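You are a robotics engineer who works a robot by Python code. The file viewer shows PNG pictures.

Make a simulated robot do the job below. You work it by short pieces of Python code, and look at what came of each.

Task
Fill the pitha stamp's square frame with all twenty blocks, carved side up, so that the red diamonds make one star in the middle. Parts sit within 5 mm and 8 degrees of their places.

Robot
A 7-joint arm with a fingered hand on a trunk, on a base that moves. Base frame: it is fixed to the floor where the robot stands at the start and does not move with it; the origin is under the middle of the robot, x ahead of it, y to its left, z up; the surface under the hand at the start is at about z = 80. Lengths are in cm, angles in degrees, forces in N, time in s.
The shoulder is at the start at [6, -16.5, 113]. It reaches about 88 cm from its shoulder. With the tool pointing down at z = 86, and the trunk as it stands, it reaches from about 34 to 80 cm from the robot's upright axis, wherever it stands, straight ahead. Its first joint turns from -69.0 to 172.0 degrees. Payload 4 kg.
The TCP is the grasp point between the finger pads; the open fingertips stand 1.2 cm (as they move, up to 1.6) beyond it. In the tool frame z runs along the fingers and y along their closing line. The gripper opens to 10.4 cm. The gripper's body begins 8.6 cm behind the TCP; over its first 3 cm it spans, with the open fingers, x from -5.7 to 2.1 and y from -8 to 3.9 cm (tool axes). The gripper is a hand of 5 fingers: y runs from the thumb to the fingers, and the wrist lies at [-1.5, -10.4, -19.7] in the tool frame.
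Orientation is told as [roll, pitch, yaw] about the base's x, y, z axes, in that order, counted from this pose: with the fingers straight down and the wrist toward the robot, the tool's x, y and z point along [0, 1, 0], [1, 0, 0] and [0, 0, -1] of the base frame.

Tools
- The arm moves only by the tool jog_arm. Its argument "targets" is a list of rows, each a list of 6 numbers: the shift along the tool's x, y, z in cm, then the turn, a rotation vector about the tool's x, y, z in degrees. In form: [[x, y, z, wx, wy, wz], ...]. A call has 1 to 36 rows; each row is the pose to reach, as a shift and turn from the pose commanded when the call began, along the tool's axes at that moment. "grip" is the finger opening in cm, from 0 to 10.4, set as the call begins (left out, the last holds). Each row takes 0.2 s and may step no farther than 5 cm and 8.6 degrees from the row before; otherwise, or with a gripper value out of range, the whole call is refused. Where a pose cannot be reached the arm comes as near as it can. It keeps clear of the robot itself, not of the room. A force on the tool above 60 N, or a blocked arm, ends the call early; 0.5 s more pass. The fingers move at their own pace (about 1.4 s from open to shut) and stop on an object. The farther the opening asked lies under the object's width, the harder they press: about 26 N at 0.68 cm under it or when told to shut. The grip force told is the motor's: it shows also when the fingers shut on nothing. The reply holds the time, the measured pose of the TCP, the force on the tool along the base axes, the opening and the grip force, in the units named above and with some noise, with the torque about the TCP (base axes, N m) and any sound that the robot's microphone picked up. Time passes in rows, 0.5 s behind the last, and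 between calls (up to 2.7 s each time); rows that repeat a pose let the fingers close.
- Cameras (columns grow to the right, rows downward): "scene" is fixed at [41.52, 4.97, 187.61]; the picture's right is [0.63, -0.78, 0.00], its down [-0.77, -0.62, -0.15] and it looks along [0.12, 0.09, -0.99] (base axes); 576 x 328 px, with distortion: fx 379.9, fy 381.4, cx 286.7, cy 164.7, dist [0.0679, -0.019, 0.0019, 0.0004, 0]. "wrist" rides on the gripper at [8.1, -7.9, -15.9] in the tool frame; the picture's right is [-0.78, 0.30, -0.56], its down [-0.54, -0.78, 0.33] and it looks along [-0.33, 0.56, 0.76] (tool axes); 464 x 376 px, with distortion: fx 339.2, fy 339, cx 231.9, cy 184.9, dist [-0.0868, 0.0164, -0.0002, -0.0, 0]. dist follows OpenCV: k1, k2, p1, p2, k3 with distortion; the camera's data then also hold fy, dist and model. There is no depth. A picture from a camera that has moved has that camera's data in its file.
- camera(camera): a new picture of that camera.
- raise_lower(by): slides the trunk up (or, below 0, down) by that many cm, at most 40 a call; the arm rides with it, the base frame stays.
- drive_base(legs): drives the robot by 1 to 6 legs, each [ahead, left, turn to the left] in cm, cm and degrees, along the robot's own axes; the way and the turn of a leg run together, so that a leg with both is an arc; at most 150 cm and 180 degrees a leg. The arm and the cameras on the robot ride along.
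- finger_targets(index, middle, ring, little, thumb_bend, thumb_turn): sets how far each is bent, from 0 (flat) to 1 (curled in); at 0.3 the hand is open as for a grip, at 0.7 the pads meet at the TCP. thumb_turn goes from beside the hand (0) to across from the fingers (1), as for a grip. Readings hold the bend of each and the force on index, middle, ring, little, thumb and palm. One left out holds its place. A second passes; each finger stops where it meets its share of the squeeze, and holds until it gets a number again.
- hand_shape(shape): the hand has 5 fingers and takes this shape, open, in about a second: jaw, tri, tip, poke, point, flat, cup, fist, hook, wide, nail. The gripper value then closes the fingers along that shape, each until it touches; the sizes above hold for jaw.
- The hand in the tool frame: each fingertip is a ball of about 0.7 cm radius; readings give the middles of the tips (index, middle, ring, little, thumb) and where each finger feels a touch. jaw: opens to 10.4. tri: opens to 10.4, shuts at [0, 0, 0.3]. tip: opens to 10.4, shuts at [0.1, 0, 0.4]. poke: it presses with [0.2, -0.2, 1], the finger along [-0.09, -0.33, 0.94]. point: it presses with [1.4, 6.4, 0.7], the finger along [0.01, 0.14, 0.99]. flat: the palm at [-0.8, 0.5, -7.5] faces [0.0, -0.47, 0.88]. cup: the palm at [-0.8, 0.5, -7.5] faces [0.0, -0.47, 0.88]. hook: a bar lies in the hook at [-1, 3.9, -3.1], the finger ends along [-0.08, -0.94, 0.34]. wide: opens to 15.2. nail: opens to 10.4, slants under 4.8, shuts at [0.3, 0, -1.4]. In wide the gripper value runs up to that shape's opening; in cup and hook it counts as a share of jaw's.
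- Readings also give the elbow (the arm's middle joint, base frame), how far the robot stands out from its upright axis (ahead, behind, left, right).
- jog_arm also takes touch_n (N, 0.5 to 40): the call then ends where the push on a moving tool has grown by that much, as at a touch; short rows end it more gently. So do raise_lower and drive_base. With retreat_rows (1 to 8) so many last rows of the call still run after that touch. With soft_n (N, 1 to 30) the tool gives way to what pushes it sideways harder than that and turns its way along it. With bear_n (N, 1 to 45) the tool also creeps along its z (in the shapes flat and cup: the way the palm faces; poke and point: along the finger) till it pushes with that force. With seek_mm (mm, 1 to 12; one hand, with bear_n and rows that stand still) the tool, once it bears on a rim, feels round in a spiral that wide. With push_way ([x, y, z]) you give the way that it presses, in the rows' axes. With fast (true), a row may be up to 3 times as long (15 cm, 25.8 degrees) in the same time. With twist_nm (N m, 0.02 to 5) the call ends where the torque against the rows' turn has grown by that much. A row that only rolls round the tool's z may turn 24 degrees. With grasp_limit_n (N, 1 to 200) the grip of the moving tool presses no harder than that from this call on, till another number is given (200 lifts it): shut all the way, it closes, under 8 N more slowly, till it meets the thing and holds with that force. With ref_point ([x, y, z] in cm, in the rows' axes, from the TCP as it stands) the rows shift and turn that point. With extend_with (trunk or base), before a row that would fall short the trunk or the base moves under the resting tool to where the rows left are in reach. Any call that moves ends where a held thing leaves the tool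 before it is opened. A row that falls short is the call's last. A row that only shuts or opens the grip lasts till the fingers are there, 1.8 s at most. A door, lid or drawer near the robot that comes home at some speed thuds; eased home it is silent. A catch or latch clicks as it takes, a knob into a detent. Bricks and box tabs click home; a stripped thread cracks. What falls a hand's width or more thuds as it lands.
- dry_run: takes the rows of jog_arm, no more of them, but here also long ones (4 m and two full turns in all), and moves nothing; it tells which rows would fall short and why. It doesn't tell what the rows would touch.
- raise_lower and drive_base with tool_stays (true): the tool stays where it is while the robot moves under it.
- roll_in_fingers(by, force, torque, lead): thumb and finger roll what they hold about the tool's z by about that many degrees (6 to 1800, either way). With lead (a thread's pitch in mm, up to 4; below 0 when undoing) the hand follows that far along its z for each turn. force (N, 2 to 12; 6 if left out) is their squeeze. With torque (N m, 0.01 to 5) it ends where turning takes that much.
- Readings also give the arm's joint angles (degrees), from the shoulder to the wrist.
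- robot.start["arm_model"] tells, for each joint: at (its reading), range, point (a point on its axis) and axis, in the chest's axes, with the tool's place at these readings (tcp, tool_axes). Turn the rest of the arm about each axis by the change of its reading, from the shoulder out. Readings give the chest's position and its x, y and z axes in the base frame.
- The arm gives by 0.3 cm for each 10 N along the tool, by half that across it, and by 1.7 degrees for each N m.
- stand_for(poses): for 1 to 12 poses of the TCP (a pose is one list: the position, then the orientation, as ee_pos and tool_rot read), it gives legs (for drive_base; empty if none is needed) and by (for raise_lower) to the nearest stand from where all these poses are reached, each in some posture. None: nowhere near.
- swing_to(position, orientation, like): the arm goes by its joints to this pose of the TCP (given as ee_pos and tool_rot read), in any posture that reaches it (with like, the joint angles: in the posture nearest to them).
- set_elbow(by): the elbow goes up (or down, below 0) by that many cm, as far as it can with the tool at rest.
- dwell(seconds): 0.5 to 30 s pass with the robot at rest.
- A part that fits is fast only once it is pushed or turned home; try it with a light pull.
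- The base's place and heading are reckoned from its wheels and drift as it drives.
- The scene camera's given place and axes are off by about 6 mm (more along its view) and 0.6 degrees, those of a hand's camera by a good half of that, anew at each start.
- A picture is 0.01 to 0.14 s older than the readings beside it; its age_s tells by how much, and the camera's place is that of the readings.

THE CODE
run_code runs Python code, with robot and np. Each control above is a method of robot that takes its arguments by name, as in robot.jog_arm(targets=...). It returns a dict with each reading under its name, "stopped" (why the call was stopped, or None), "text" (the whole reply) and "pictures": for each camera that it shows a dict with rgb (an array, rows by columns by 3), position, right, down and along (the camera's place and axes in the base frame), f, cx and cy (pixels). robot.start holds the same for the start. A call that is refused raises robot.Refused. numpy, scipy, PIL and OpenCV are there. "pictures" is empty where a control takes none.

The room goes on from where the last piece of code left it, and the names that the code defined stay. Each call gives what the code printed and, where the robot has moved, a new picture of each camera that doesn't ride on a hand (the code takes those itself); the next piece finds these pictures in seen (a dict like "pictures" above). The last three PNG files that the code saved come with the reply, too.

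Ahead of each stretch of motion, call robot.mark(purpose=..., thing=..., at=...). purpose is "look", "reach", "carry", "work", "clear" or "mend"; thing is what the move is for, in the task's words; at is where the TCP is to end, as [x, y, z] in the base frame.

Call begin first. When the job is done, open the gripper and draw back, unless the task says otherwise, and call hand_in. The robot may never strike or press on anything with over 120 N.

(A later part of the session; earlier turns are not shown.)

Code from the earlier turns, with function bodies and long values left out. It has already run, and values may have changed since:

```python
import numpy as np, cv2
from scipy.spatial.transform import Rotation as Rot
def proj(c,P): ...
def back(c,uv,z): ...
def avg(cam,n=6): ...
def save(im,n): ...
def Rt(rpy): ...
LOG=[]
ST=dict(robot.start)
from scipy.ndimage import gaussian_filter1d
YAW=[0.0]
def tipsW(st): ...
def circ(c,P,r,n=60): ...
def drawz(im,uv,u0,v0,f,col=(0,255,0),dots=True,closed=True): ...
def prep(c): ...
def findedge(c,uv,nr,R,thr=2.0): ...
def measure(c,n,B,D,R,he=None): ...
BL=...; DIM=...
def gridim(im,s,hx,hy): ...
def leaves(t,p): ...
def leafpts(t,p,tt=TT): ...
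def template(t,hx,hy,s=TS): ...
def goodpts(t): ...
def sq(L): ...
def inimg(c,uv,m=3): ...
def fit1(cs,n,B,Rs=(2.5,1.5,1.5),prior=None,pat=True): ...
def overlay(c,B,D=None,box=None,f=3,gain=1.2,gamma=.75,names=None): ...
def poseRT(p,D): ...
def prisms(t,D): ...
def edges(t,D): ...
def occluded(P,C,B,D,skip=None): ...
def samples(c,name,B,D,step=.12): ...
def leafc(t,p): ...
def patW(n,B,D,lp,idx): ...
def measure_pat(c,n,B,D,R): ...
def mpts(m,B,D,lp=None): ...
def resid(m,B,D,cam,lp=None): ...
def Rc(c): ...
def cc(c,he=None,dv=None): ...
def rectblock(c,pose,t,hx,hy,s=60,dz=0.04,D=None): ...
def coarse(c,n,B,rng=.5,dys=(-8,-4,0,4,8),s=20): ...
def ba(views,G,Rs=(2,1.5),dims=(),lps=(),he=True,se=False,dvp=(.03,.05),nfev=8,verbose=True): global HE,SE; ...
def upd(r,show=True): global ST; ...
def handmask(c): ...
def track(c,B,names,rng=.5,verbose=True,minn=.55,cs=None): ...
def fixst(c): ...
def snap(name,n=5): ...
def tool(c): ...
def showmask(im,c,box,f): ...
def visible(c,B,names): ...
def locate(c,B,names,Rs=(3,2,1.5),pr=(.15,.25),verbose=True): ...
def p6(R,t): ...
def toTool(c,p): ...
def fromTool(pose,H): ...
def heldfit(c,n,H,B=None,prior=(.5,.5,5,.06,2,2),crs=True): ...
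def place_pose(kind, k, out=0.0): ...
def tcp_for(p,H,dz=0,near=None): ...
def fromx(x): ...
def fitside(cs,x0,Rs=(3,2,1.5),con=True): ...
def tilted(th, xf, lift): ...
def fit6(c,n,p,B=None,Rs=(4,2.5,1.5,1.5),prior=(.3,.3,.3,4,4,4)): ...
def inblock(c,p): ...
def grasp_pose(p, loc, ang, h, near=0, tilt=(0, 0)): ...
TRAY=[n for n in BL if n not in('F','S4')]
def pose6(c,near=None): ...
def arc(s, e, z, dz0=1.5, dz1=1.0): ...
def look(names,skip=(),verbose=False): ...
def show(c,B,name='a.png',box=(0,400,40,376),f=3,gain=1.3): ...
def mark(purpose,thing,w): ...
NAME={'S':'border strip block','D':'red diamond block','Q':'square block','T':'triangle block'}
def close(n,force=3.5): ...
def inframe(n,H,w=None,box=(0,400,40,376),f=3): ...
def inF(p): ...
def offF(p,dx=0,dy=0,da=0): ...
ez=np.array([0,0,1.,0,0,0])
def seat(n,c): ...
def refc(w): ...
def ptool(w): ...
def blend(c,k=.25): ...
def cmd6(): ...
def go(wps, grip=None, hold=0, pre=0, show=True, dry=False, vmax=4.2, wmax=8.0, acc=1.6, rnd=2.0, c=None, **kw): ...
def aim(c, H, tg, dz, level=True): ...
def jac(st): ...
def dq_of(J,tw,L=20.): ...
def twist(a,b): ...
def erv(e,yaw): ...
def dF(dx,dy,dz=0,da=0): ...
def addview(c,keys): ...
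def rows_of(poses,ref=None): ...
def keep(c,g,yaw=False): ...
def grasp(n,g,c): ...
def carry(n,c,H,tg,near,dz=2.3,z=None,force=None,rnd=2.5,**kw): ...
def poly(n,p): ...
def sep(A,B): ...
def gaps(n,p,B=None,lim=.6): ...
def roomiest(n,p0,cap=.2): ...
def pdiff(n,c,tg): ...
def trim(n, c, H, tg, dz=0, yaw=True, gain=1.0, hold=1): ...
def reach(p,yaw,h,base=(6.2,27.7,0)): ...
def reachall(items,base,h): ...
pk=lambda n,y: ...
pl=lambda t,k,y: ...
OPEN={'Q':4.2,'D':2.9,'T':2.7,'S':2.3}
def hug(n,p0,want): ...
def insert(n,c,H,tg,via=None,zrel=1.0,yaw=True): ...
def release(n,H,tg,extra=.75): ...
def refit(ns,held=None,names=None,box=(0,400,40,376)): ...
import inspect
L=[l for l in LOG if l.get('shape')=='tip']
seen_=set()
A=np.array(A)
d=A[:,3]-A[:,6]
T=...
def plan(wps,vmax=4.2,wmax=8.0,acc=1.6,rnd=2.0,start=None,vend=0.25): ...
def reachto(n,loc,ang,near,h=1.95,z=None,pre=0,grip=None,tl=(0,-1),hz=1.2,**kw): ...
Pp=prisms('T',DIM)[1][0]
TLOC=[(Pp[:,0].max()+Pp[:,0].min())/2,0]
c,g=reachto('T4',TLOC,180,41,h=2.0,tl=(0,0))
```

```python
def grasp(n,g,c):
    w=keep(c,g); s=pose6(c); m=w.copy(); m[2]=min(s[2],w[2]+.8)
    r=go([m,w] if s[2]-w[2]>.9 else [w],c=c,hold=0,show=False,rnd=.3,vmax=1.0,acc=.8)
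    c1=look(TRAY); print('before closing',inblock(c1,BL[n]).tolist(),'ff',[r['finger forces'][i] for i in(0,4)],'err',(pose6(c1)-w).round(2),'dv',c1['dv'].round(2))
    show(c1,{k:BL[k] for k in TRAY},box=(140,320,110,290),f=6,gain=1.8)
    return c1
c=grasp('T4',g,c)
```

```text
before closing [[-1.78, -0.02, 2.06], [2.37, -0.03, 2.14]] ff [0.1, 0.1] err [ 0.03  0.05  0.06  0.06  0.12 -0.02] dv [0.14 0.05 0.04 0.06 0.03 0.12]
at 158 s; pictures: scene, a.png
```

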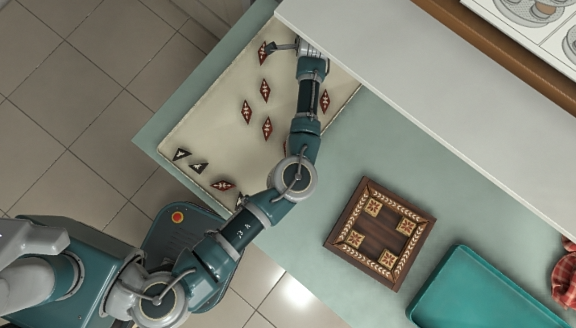

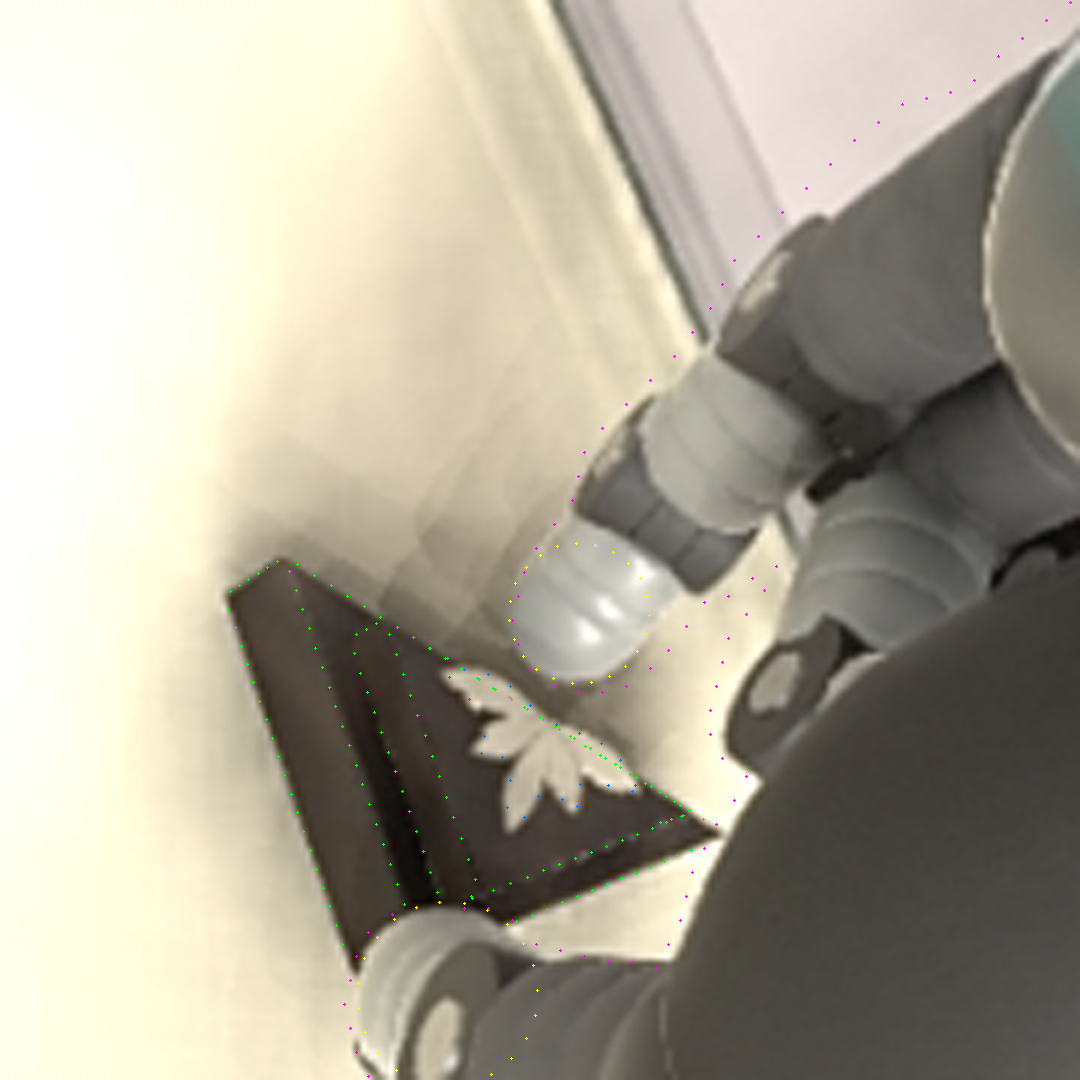

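```python
def nudge(n,g,c):
    w=keep(c,g); r=go([w],c=c,hold=0,show=False,vmax=.5); c1=look(TRAY); print('nudged',inblock(c1,BL[n]).tolist(),'ff',[r['finger forces'][i] for i in(0,4)],'err',(pose6(c1)-w).round(2)); return c1
def close(n,force=2.5):
    r=upd(robot.jog_arm(targets=[[0]*6]*2,grip=0,grasp_limit_n=force))
    c=look(TRAY,skip=[n]); o=track(c,BL,[n]); Bv={k:BL[k] for k in TRAY}
    p=fit6(c,n,o[n],Bv,Rs=(1.5,1.5),prior=(.3,.3,.05,2,2,2)); H=toTool(c,p); print('tips in block',inblock(c,p).tolist(),'H',H[1].round(3)); Bv[n]=p; c['B']=Bv; show(c,Bv,box=(140,320,110,290),f=6,gain=1.8)
    return c,H
c=nudge('T4',g-ez*.02,c); c,H=close('T4',2.5)
```

```text
nudged [[-1.7, 0.01, 1.97], [2.45, 0.0, 2.05]] ff [0.1, 0.0] err [-0.01 -0.03 -0.01 -0.06 -0.13 -0.01]
t 160.1 pos [84.22, 33.01, 83.03] rot [-0.1, -0.1, 40.7] F [-0.2, -0.8, 1.1] gap 1.23 gf 3.1 ff [3.8, 3.3] tips [[0.16, 1.39, 0.49], [-0.03, -1.6, 0.29]] touch [[0.13, 1.03, 0.59], None, None, None, [-0.09, -1.14, 0.41]] cam [  8.11  -7.8  -15.84] stop None 
T4 0.89 [  84.68   33.29 -136.94] d [-0.02 -0.05  2.15] (235, 0.09)
fit6 T4 [-0.01  0.01  0.01  0.31  0.11  0.12] 238 0.09
tips in block [[-1.07, -0.15, 1.93], [1.93, -0.08, 2.13]] H [-0.015  0.33   2.417]
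at 160 s; pictures: scene, a.png
```

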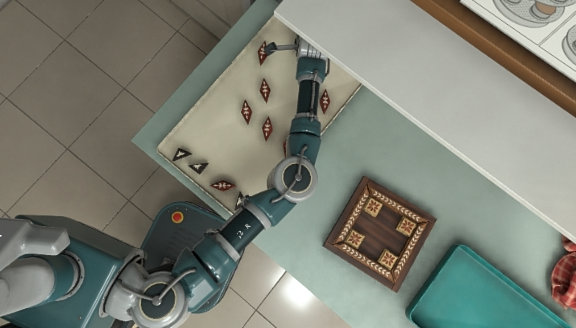

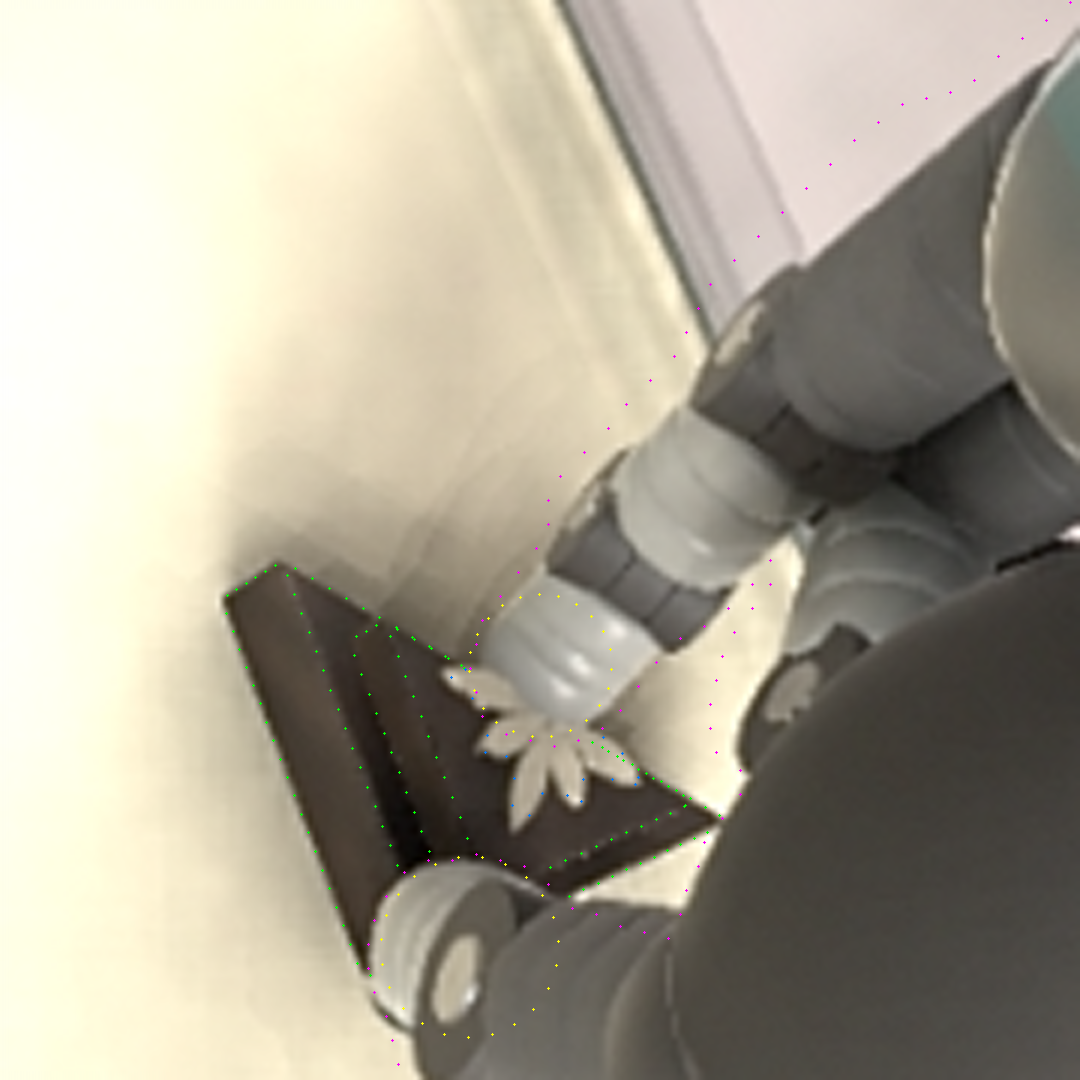

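```python
H0=H; r=upd(robot.dwell(seconds=1.5))
def regrip_view(n,c0):
    c=look(TRAY,skip=[n]); Bv={k:BL[k] for k in TRAY}; p=fit6(c,n,c0['B'][n],Bv,Rs=(2,1.5,1.5),prior=(.3,.3,.05,2,2,4)); Hn=toTool(c,p); Bv[n]=p; c['B']=Bv
    print('tips',inblock(c,p).tolist(),'H',Hn[1].round(3)); show(c,Bv,box=(140,320,110,290),f=6,gain=1.8); return c,Hn
c,H=regrip_view('T4',c); print('slip',(H[1]-H0[1]).round(3),np.degrees(Rot.from_matrix(H[0]@H0[0].T).as_rotvec()).round(1))
```

```text
t 161.6 pos [84.22, 33.01, 83.02] rot [-0.1, -0.1, 40.7] F [0.3, -1.0, 2.5] gap 1.22 gf 2.3 ff [3.7, 3.5] tips [[0.16, 1.39, 0.49], [-0.03, -1.6, 0.29]] touch [[0.09, 1.05, 0.63], None, None, None, [-0.1, -1.16, 0.34]] cam [  8.1   -7.8  -15.84] stop None 
fit6 T4 [-0.    0.    0.01 -0.08  0.03 -0.03] 235 0.1
tips [[-1.07, -0.14, 1.92], [1.92, -0.07, 2.11]] H [-0.006  0.323  2.406]
slip [ 0.009 -0.007 -0.011] [ 0.1 -0.   0. ]
at 162 s; pictures: scene, a.png
```

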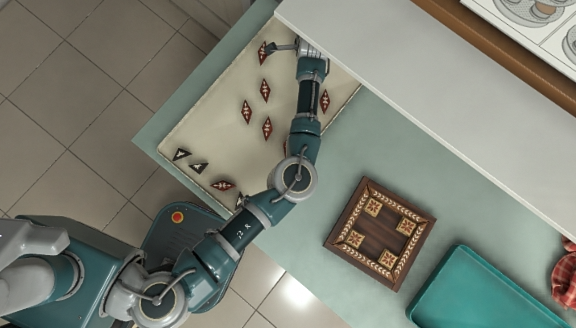

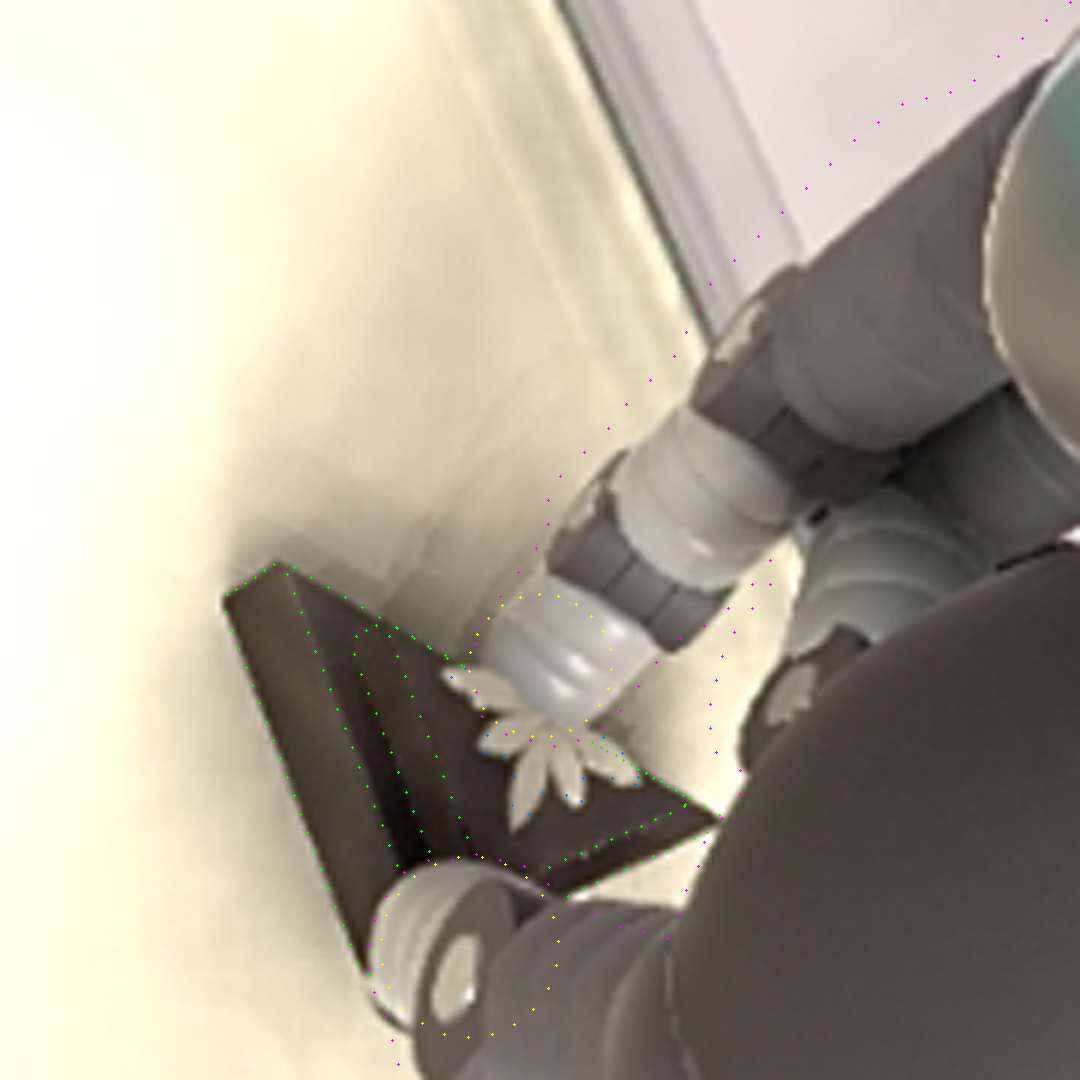

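```python
tg=hug('T4',place_pose('T',0),{'S4':.06}); print(tg,inF(tg),gaps('T4',tg))
c,H=carry('T4',c,H,offF(tg,-.25,0),7,dz=2.4,z=87.0); print(pdiff('T4',c,tg),gaps('T4',c['B']['T4']))
```

```text
[ 62.55072155 -16.09115481 187.47230626] [6.34, -0.0, 180.0, 0.0, 0.0, 0.0] {'S4': 0.061, 'Q1': 0.348, 'Q2': 0.268}
t 163.8 pos [75.82, 14.24, 87.36] rot [-0.1, -0.2, 27.2] F [-0.6, -0.5, 0.2] gap 0.02 gf 1.1 ff [0.0, 0.0] tips [[0.24, 0.54, 0.35], [-0.01, -0.84, 0.25]] touch None cam [  8.04  -7.94 -15.81] stop stopped in row 9: the held thing left the tool; the commanded pose is now the measured one 
STOPPED stopped in row 9: the held thing left the tool; the commanded pose is now the measured one
   rows 20 q [76.6, 61.5, -81.0, 85.6, 74.6, -50.4, 14.8] elbow [40.38, -10.01, 109.28] chest z 113.28 []
Traceback (most recent call last):
  File "code98", line 2, in <module>
    c,H=carry('T4',c,H,offF(tg,-.25,0),7,dz=2.4,z=87.0); print(pdiff('T4',c,tg),gaps('T4',c['B']['T4']))
        ~~~~~^^^^^^^^^^^^^^^^^^^^^^^^^^^^^^^^^^^^^^^^^^
  File "code58", line 6, in carry
    c,H=inframe(n,H,w); blend(c); return c,H
        ~~~~~~~^^^^^^^
  File "code41", line 9, in inframe
    c['names']=locate(c,B,['F']+INF); B[n]=fromTool(tool(c),H); sc,p=coarse(c,n,B,.3,dys=(-6,-3,0,3,6)); B[n]=p if sc>.5 else B[n]
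               ~~~~~~^^^^^^^^^^^^^^^
  File "code23", line 34, in locate
    P=np.concatenate([mpts(m,B,DIM) for m in ms]); uv,nr,w=[np.concatenate([m[k] for m in ms]) for k in('uv','nr','w')]
ValueError: need at least one array to concatenate
at 164 s; pictures: scene
```

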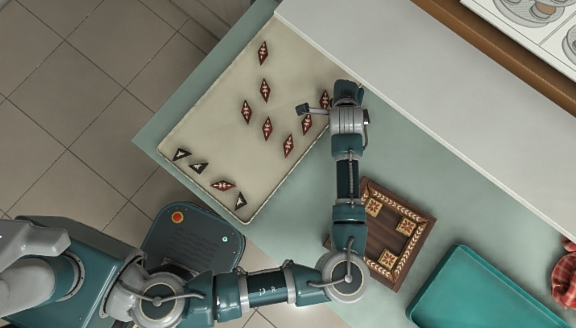

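```python
print(ST['text'][:600])
if 'T4' not in TRAY: TRAY.append('T4')
c=snap('M1',8); save(overlay(c,{k:BL[k] for k in TRAY if k!='T4'},box=(0,464,0,376),f=2,gain=1.2),'a.png')
s_=avg('scene'); save(overlay(s_,{},box=(220,400,20,170),f=6,gain=1.2),'b.png')
```

```text
time: 163.8
ee_pos: [75.82, 14.24, 87.36]
tool_rot: [-0.1, -0.2, 27.2]
contact_force: [-0.6, -0.5, 0.2]
ft_torque: [0.01, -0.02, -0.03]
finger_gap: 0.02
grip_force: 1.1
shape: tip
bend: [0.7, 0.93, 0.95, 0.96, 0.69, 1.0]
finger forces: [0.0, 0.1, 0.1, 0.0, 0.0, 0.0]
fingertips: [[0.24, 0.54, 0.35], [-0.78, -0.4, -4.76], [-2.48, -0.7, -5.56], [-3.61, -0.73, -6.18], [-0.01, -0.84, 0.25]]
joint angles: [76.6, 61.5, -81.0, 85.6, 74.6, -50.4, 14.8]
elbow: [40.38, -10.01, 109.28]
joints allow a turn about the tool's z of: [160.0, -90.0]
trunk travel left (down, up): [-62.6, 28.4]
robot x, y, heading
at 164 s; pictures: a.png, b.png
```

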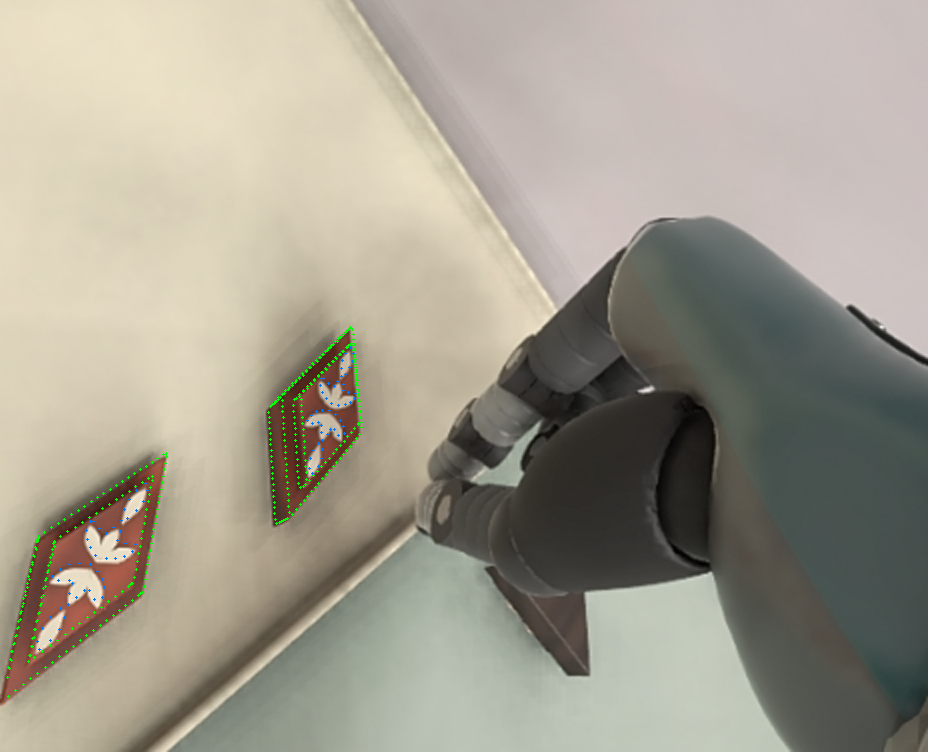

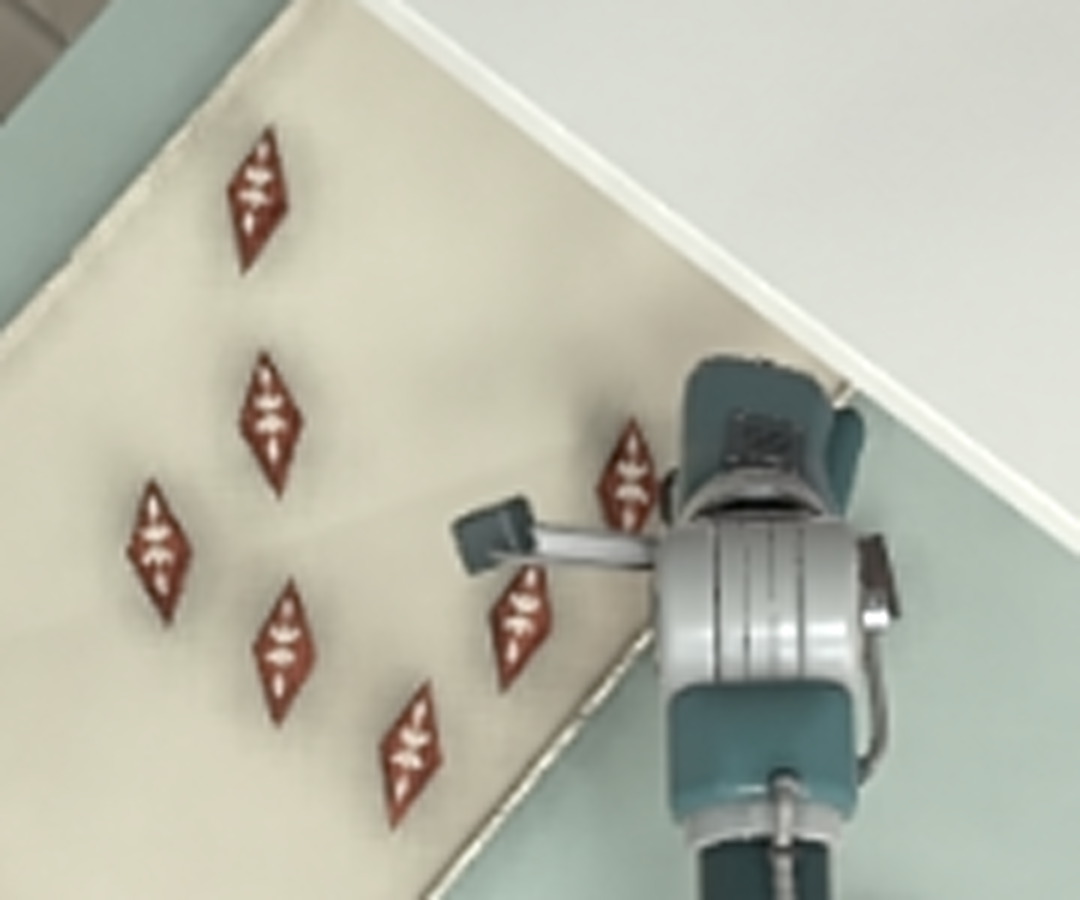

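```python
c=snap('M1',12); locate(c,BL,['D6','D7']); save(overlay(c,{},box=(220,320,260,350),f=10,gain=1.6),'a.png')
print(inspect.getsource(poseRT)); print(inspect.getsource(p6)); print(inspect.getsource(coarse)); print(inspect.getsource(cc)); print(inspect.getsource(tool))
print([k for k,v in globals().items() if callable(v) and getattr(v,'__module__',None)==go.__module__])
```

```text
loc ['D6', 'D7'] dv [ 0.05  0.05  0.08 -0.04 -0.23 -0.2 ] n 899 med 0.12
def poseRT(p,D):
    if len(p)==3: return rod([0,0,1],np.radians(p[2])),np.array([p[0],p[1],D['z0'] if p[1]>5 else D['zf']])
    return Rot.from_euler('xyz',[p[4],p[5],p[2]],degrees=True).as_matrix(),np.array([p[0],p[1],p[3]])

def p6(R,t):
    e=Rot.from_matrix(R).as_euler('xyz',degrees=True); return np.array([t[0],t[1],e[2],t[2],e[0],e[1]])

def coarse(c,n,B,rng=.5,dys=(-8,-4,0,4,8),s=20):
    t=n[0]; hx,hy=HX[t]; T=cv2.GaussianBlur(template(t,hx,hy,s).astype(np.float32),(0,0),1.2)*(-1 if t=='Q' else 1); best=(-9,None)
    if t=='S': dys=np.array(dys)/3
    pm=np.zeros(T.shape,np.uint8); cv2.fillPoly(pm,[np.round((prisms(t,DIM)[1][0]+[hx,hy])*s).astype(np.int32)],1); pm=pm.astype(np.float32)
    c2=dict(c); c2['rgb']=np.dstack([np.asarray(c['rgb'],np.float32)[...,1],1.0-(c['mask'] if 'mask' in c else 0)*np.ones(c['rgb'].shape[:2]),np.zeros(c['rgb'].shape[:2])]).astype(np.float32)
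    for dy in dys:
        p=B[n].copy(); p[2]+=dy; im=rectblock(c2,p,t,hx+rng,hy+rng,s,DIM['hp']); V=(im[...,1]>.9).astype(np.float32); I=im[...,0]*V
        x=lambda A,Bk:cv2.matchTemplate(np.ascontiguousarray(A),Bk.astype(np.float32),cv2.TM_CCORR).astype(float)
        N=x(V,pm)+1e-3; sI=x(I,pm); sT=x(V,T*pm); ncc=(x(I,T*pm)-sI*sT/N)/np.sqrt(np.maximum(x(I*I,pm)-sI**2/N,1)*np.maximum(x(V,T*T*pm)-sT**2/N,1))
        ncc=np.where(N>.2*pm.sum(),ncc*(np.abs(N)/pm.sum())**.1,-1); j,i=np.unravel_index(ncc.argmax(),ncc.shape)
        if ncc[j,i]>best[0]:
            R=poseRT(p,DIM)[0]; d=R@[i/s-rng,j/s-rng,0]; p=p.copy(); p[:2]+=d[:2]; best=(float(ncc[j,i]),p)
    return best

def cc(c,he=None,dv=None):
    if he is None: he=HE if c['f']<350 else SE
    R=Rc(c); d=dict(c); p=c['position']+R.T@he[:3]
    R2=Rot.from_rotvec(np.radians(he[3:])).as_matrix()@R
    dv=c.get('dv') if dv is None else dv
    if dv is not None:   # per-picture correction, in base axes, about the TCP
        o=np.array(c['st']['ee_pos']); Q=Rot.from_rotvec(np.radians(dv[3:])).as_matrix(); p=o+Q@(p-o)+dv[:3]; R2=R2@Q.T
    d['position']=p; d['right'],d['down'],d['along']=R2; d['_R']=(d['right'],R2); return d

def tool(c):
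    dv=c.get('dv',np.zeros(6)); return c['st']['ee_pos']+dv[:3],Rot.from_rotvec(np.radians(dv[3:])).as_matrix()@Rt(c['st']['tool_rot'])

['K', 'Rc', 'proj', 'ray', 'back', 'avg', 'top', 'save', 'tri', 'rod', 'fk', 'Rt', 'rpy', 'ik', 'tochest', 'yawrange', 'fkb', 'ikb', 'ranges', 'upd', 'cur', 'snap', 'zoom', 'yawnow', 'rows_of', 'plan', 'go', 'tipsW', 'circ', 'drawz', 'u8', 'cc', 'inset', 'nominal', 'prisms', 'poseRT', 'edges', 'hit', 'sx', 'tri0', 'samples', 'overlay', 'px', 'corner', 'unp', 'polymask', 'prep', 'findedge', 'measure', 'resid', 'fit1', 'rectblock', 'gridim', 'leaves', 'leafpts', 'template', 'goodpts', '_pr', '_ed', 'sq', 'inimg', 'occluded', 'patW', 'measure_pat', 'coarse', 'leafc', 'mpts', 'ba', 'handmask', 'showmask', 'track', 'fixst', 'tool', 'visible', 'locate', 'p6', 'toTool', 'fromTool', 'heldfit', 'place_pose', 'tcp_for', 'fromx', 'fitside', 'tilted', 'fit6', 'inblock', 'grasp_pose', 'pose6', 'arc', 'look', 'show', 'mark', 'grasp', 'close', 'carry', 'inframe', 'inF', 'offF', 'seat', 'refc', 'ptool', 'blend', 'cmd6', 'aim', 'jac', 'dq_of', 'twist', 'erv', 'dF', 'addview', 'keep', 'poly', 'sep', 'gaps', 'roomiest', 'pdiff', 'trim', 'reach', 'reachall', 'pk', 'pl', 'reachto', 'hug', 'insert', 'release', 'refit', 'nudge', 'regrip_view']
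at 164 s; pictures: a.png
```

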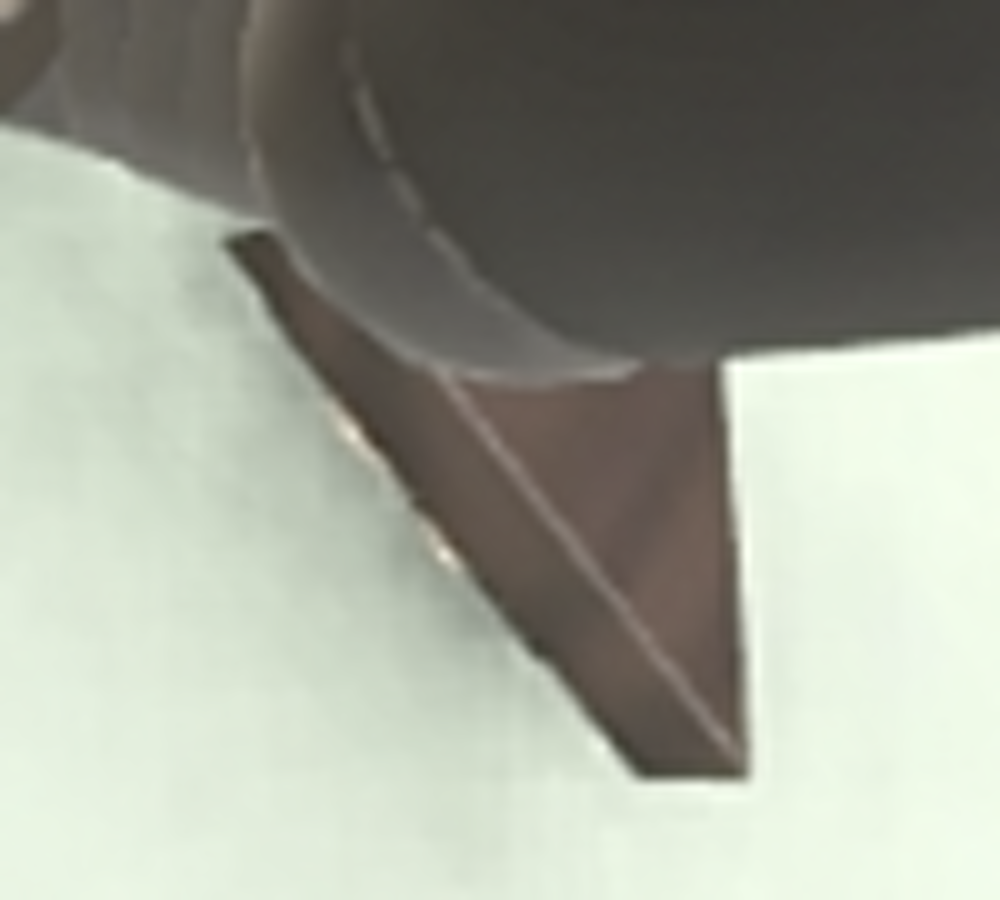

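```python
k=cc(c); zt=DIM['zt']
for nm,uv,z in(('botcorner',(294.5,337.3),zt+2.15),('lower same',(284,337.3),zt+.8),('lower other',(242.3,283.8),zt+.8),('leg pt',(292.1,296),zt+2.15),('hyp pt',(264.3,297.3),zt+2.15)):
    print(nm,back(k,np.array(uv)-.5,z).round(2))
for uv in((84,375),(150,315),(205,268),(260,225)): print('tray rim',back(k,np.array(uv,float),zt).round(2),back(k,np.array(uv,float),zt+1).round(2))
```

```text
botcorner [[79.01  4.02 82.5 ]]
lower same [[79.12  3.91 81.15]]
lower other [[78.79  9.49 81.15]]
leg pt [[81.08  6.28 82.5 ]]
hyp pt [[78.83  8.01 82.5 ]]
tray rim [[66.91 12.21 80.35]] [[66.82 12.44 81.35]]
tray rim [[72.01 12.27 80.35]] [[71.7  12.49 81.35]]
tray rim [[77.38 12.14 80.35]] [[76.83 12.37 81.35]]
tray rim [[84.31 11.66 80.35]] [[83.45 11.91 81.35]]
at 164 s; pictures: none, as the robot has not moved
```

```python
import linecache
base=(6.29,27.92,14.6)
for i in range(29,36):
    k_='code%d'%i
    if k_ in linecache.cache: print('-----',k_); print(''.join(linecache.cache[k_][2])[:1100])
def P3(p,z=83.2): return np.r_[p[:2],z]
items=[('T2',P3(BL['T2']),-133),('T2',P3(BL['T2']),47),('T3',P3(BL['T3']),-66),('T1',P3(BL['T1']),61),('D8',P3(BL['D8']),61),('k0',P3(place_pose('T',0),84.5),-172.5),('k1',P3(place_pose('T',1),84.5),-82.5),('k2',P3(place_pose('T',2),84.5),7.5),('k3',P3(place_pose('T',3),84.5),97.5),('T4',[76,6.7,83],183)]
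for h in(113,120,126,132): print(h,reachall(items,base,h))
print([(j['range']) for j in robot.start['arm_model']['joints']] if 'joints' in robot.start['arm_model'] else robot.start['arm_model'])
```

```text
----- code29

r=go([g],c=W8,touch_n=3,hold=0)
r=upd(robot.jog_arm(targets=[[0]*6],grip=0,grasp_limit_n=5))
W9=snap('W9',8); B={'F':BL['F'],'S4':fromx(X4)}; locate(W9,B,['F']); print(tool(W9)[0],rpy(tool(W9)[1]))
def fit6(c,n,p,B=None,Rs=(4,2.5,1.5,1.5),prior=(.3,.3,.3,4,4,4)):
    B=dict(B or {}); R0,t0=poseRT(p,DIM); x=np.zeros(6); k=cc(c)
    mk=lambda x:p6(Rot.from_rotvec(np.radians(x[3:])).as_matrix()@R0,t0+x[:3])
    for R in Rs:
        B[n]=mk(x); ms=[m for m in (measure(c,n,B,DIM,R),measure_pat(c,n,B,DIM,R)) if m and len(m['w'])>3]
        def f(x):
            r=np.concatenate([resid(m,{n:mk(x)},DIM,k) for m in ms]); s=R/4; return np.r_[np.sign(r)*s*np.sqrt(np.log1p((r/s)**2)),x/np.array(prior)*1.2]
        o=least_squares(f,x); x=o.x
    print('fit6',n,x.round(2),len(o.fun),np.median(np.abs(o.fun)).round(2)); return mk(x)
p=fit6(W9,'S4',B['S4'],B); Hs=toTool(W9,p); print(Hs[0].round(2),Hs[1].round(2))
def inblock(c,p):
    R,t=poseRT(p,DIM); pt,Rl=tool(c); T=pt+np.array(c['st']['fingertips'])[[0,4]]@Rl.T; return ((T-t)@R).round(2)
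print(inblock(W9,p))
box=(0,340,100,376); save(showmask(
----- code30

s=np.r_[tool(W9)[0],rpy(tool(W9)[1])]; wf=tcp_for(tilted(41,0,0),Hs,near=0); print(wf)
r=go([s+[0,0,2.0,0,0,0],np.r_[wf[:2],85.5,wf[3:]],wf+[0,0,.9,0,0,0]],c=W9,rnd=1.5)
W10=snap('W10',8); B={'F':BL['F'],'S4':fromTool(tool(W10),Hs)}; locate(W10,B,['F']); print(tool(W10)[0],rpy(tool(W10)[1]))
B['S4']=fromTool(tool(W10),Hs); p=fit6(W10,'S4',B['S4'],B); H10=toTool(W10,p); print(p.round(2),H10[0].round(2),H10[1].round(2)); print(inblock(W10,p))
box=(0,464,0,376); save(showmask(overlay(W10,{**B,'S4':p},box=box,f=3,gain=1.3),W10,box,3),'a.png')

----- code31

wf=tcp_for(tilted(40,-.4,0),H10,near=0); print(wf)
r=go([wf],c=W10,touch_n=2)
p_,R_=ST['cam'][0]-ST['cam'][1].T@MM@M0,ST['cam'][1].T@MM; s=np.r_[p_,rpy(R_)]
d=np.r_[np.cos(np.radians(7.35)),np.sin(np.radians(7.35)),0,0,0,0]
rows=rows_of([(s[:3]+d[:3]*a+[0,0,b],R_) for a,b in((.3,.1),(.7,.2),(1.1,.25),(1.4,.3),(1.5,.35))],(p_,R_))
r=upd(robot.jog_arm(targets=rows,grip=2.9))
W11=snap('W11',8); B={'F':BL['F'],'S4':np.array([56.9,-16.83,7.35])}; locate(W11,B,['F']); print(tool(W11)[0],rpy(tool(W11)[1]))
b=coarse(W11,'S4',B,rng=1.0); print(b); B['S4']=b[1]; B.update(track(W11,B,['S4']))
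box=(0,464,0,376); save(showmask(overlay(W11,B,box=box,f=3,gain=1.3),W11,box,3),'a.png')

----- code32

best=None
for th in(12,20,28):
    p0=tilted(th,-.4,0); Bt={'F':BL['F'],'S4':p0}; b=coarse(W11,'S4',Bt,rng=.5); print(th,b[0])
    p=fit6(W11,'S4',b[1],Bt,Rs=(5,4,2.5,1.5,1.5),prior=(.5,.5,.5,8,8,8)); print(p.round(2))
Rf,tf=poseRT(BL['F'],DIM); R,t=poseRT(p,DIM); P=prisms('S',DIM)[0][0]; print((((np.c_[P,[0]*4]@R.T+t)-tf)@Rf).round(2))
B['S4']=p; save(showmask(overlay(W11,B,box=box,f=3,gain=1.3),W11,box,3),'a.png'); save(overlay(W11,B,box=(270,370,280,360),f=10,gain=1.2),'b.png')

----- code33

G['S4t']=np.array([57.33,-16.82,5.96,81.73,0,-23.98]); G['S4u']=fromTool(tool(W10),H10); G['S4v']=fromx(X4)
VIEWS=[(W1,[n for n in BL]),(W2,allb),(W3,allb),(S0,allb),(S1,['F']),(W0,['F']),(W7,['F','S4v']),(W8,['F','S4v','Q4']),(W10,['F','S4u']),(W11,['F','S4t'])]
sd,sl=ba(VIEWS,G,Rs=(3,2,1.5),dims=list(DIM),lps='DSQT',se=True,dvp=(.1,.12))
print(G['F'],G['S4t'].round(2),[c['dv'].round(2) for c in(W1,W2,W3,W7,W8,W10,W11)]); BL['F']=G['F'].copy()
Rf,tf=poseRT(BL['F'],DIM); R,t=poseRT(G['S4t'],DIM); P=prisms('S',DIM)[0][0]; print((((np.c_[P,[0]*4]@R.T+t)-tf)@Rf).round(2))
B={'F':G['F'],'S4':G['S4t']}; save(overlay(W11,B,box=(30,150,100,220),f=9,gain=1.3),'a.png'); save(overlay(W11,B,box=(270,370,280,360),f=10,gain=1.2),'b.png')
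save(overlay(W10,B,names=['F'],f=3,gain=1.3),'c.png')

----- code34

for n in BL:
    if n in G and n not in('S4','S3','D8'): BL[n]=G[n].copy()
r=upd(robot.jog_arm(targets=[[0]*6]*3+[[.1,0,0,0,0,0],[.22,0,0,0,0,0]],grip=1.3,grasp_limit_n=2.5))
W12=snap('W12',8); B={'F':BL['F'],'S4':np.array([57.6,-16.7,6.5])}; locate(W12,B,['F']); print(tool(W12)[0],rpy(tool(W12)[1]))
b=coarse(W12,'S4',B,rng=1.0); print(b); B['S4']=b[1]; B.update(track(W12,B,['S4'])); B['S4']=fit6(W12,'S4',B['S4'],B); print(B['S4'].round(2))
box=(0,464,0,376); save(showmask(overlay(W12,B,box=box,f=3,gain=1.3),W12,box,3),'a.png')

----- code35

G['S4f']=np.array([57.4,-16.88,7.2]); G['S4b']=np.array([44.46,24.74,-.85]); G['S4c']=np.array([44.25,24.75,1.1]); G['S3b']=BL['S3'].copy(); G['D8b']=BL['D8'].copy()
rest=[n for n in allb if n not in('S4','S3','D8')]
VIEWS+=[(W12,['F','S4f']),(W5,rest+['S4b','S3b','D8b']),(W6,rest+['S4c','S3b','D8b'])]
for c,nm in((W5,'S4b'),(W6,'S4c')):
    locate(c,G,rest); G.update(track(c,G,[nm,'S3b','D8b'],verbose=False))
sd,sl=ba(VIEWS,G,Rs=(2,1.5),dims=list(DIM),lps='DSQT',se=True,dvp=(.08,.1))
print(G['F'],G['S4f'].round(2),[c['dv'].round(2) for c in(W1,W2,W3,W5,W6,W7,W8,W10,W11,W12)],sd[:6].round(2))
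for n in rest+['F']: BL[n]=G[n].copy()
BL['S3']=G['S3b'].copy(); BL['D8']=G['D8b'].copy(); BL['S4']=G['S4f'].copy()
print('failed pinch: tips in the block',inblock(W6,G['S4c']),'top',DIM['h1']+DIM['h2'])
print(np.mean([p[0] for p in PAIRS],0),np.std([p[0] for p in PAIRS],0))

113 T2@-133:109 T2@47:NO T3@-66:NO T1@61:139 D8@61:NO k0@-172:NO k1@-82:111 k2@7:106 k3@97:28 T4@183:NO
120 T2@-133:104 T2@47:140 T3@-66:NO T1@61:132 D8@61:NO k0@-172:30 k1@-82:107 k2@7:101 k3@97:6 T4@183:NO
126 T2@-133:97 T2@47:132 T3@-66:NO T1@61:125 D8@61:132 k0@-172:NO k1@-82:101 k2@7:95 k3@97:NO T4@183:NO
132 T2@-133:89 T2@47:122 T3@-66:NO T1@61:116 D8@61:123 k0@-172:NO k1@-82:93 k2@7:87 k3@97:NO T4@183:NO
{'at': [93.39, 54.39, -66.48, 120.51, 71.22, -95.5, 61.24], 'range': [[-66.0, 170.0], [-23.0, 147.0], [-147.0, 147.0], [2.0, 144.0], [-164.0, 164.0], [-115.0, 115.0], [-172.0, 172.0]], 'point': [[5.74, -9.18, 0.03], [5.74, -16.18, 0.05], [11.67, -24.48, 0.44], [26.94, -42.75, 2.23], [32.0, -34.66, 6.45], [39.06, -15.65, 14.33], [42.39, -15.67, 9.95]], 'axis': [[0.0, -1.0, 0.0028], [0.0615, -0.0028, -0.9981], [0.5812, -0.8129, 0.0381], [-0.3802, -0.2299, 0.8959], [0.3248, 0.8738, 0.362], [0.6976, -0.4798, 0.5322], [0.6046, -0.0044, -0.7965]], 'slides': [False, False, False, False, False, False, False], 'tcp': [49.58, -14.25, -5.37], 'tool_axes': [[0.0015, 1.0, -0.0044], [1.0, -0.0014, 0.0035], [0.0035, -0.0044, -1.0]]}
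at 164 s; pictures: none, as the robot has not moved
```

```python
XT=np.array([79.85,6.82,2.7+0,zt+2.152,180,0.])
Bm={'T4':XT}; 
mark('mend',NAME['T'],cmd6())
r=upd(robot.hand_shape(shape='tri')); print(r['fingertips'],r['bend'])
c=snap('M2',10); locate(c,BL,['D6','D7']); save(showmask(overlay(c,Bm,box=(0,464,0,376),f=2,gain=1.2),c,(0,464,0,376),2),'a.png')
```

```text
t 164.9 pos [75.77, 14.05, 87.33] rot [-0.1, -0.3, 27.2] F [0.2, 0.0, 0.4] gap 9.31 gf 0.0 ff [0.1, 0.1] tips [[0.79, 5.27, 0.44], [-0.01, -5.75, 0.14]] touch None cam [  8.24  -7.78 -15.83] stop None 
[[0.79, 5.27, 0.44], [-0.95, 5.22, 0.4], [-2.48, -0.7, -5.56], [-3.6, -0.78, -6.17], [-0.01, -5.75, 0.14]] [0.33, 0.36, 0.95, 0.96, 0.35, 0.98]
loc ['D6', 'D7'] dv [-0.01 -0.04  0.07 -0.05 -0.21 -0.32] n 898 med 0.13
at 167 s; pictures: scene, a.png
```

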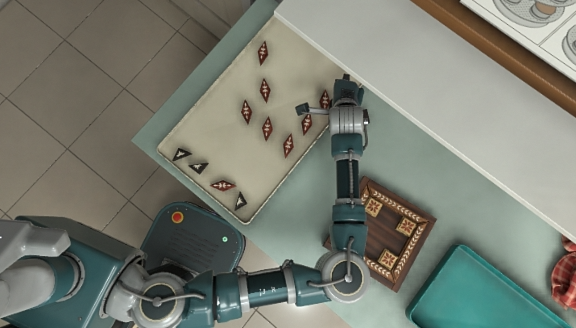

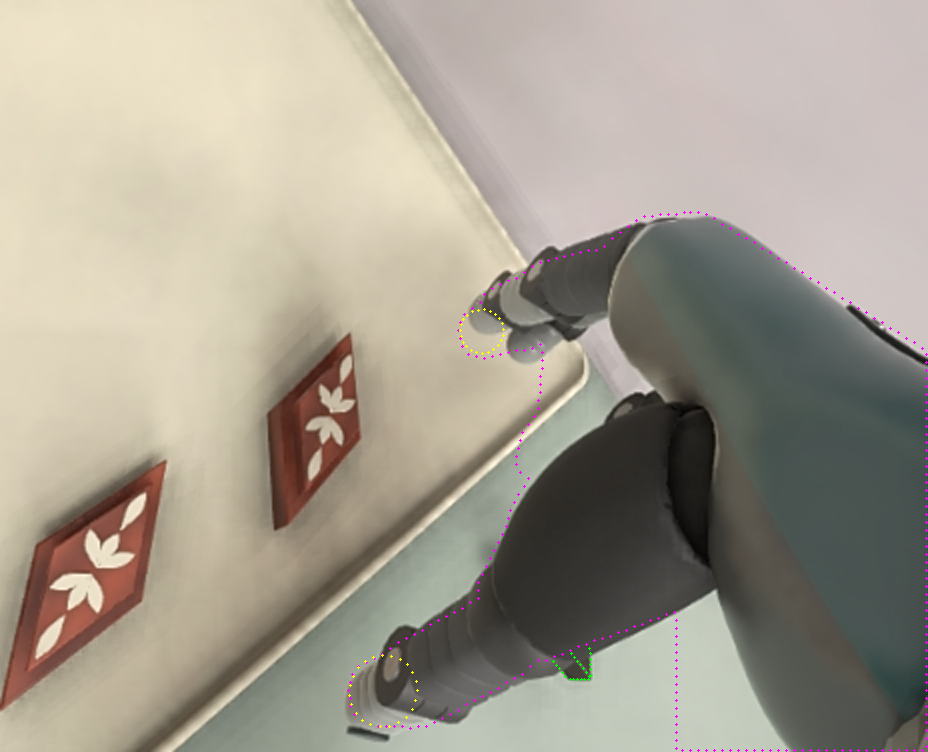

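```python
def handmask(c):
    T=proj(cc(c,None,np.zeros(6)),tipsW(c['st'])); m=np.zeros((376,464),np.uint8); I=lambda p:tuple(int(round(v)) for v in p)
    cv2.fillPoly(m,[np.round(np.array([(1090,540),(1100,370),(1240,235),(1290,200),(1400,190),(1856,470),(1856,1264),(1360,1264),(1360,970),(1150,1045),(1085,1072),(1030,1055),(975,1015),(965,930),(1010,850),(1040,760),(1075,715),(1042,690),(1050,635),(1085,590)])/4+[0,60]).astype(np.int32)],1)
    dt=T[4]-[214,273]
    for i in((0,1) if c['st']['shape']=='tri' else (0,)):
        di=T[i]-[232,215]
        cv2.line(m,I(T[i]+[1.5,.5]),I([249,196]+.75*di),1,22); cv2.line(m,I([249,196]+.75*di),I([274,170]+.4*di),1,30); cv2.line(m,I([274,170]+.4*di),I([300,145]),1,36)
    cv2.line(m,I(T[4]+[0,1.5]),I([222,284]+.8*dt),1,29); cv2.line(m,I([223,286]+.8*dt),I([258,293]+.35*dt),1,38)
    c['mask']=cv2.dilate(m,np.ones((5,5),np.uint8))>0
def showmask(im,c,box,f):
    u0,u1,v0,v1=box
    for k in cv2.findContours(c['mask'].astype(np.uint8),cv2.RETR_LIST,cv2.CHAIN_APPROX_NONE)[0]: drawz(im,k[::4,0],u0,v0,f,(255,0,255))
    T=tipsW(c['st'])
    for i,r in((0,.7),(4,.8))+(((1,.7),) if c['st']['shape']=='tri' else ()): drawz(im,circ(cc(c,None,np.zeros(6)),T[i],r,24),u0,v0,f,(255,255,0))
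    return im
def inblock(c,p):
    R,t=poseRT(p,DIM); pt,Rl=tool(c); T=pt+np.array(c['st']['fingertips'])[[0,1,4] if c['st']['shape']=='tri' else [0,4]]@Rl.T; return ((T-t)@R).round(2)
ya=2.7; u=np.array([np.cos(np.radians(ya)),np.sin(np.radians(ya)),0]); fm=np.r_[XT[:2],zt+3.6]+u*(2.96-.935+.6)
w=np.r_[fm-Rt([0,0,ya])@[-.06,3.7,.4],0,0,ya]; print(w); m=w.copy(); m[2]=86
mark('mend',NAME['T'],w); assert go([m,w],dry=True); r=go([m,w],grip=6.0); print(r['fingertips'])
c=snap('M3',10); c['dv']=np.zeros(6); Bm={'T4':XT}; p=fit6(c,'T4',XT,Bm,Rs=(5,3,2,1.5),prior=(.5,.5,.15,1,1,5)); Bm['T4']=p; print(p.round(2),inblock(c,p),visible(c,BL,TRAY)); show(c,Bm)
```

```text
[78.773367    6.82929396 84.34737642  0.          0.          2.7       ]
8 every row is in reach
t 169.4 pos [78.61, 7.05, 84.41] rot [-0.1, -0.2, 2.9] F [-0.1, 0.0, 0.1] gap 6.02 gf 0.1 ff [0.0, 0.0] tips [[0.76, 3.73, 0.39], [-0.04, -3.92, 0.3]] touch None cam [  8.08  -7.78 -15.66] stop None 
   rows 8 q [73.3, 61.7, -81.0, 80.0, 60.4, -51.8, 38.9] elbow [40.11, -10.26, 108.11] chest z 113.21 []
[[0.76, 3.73, 0.39], [-0.88, 3.67, 0.38], [-2.51, -0.73, -5.48], [-3.59, -0.82, -6.09], [-0.04, -3.92, 0.3]]
fit6 T4 [ 0.12 -0.07 -0.13  0.24 -0.75  0.86] 199 0.12
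[  79.97    6.75    3.56   82.36 -179.8    -0.76] [[ 2.55 -0.97 -1.49]
 [ 2.48  0.66 -1.52]
 [-5.1  -0.26 -1.66]] ['D7']
at 169 s; pictures: scene, a.png
```

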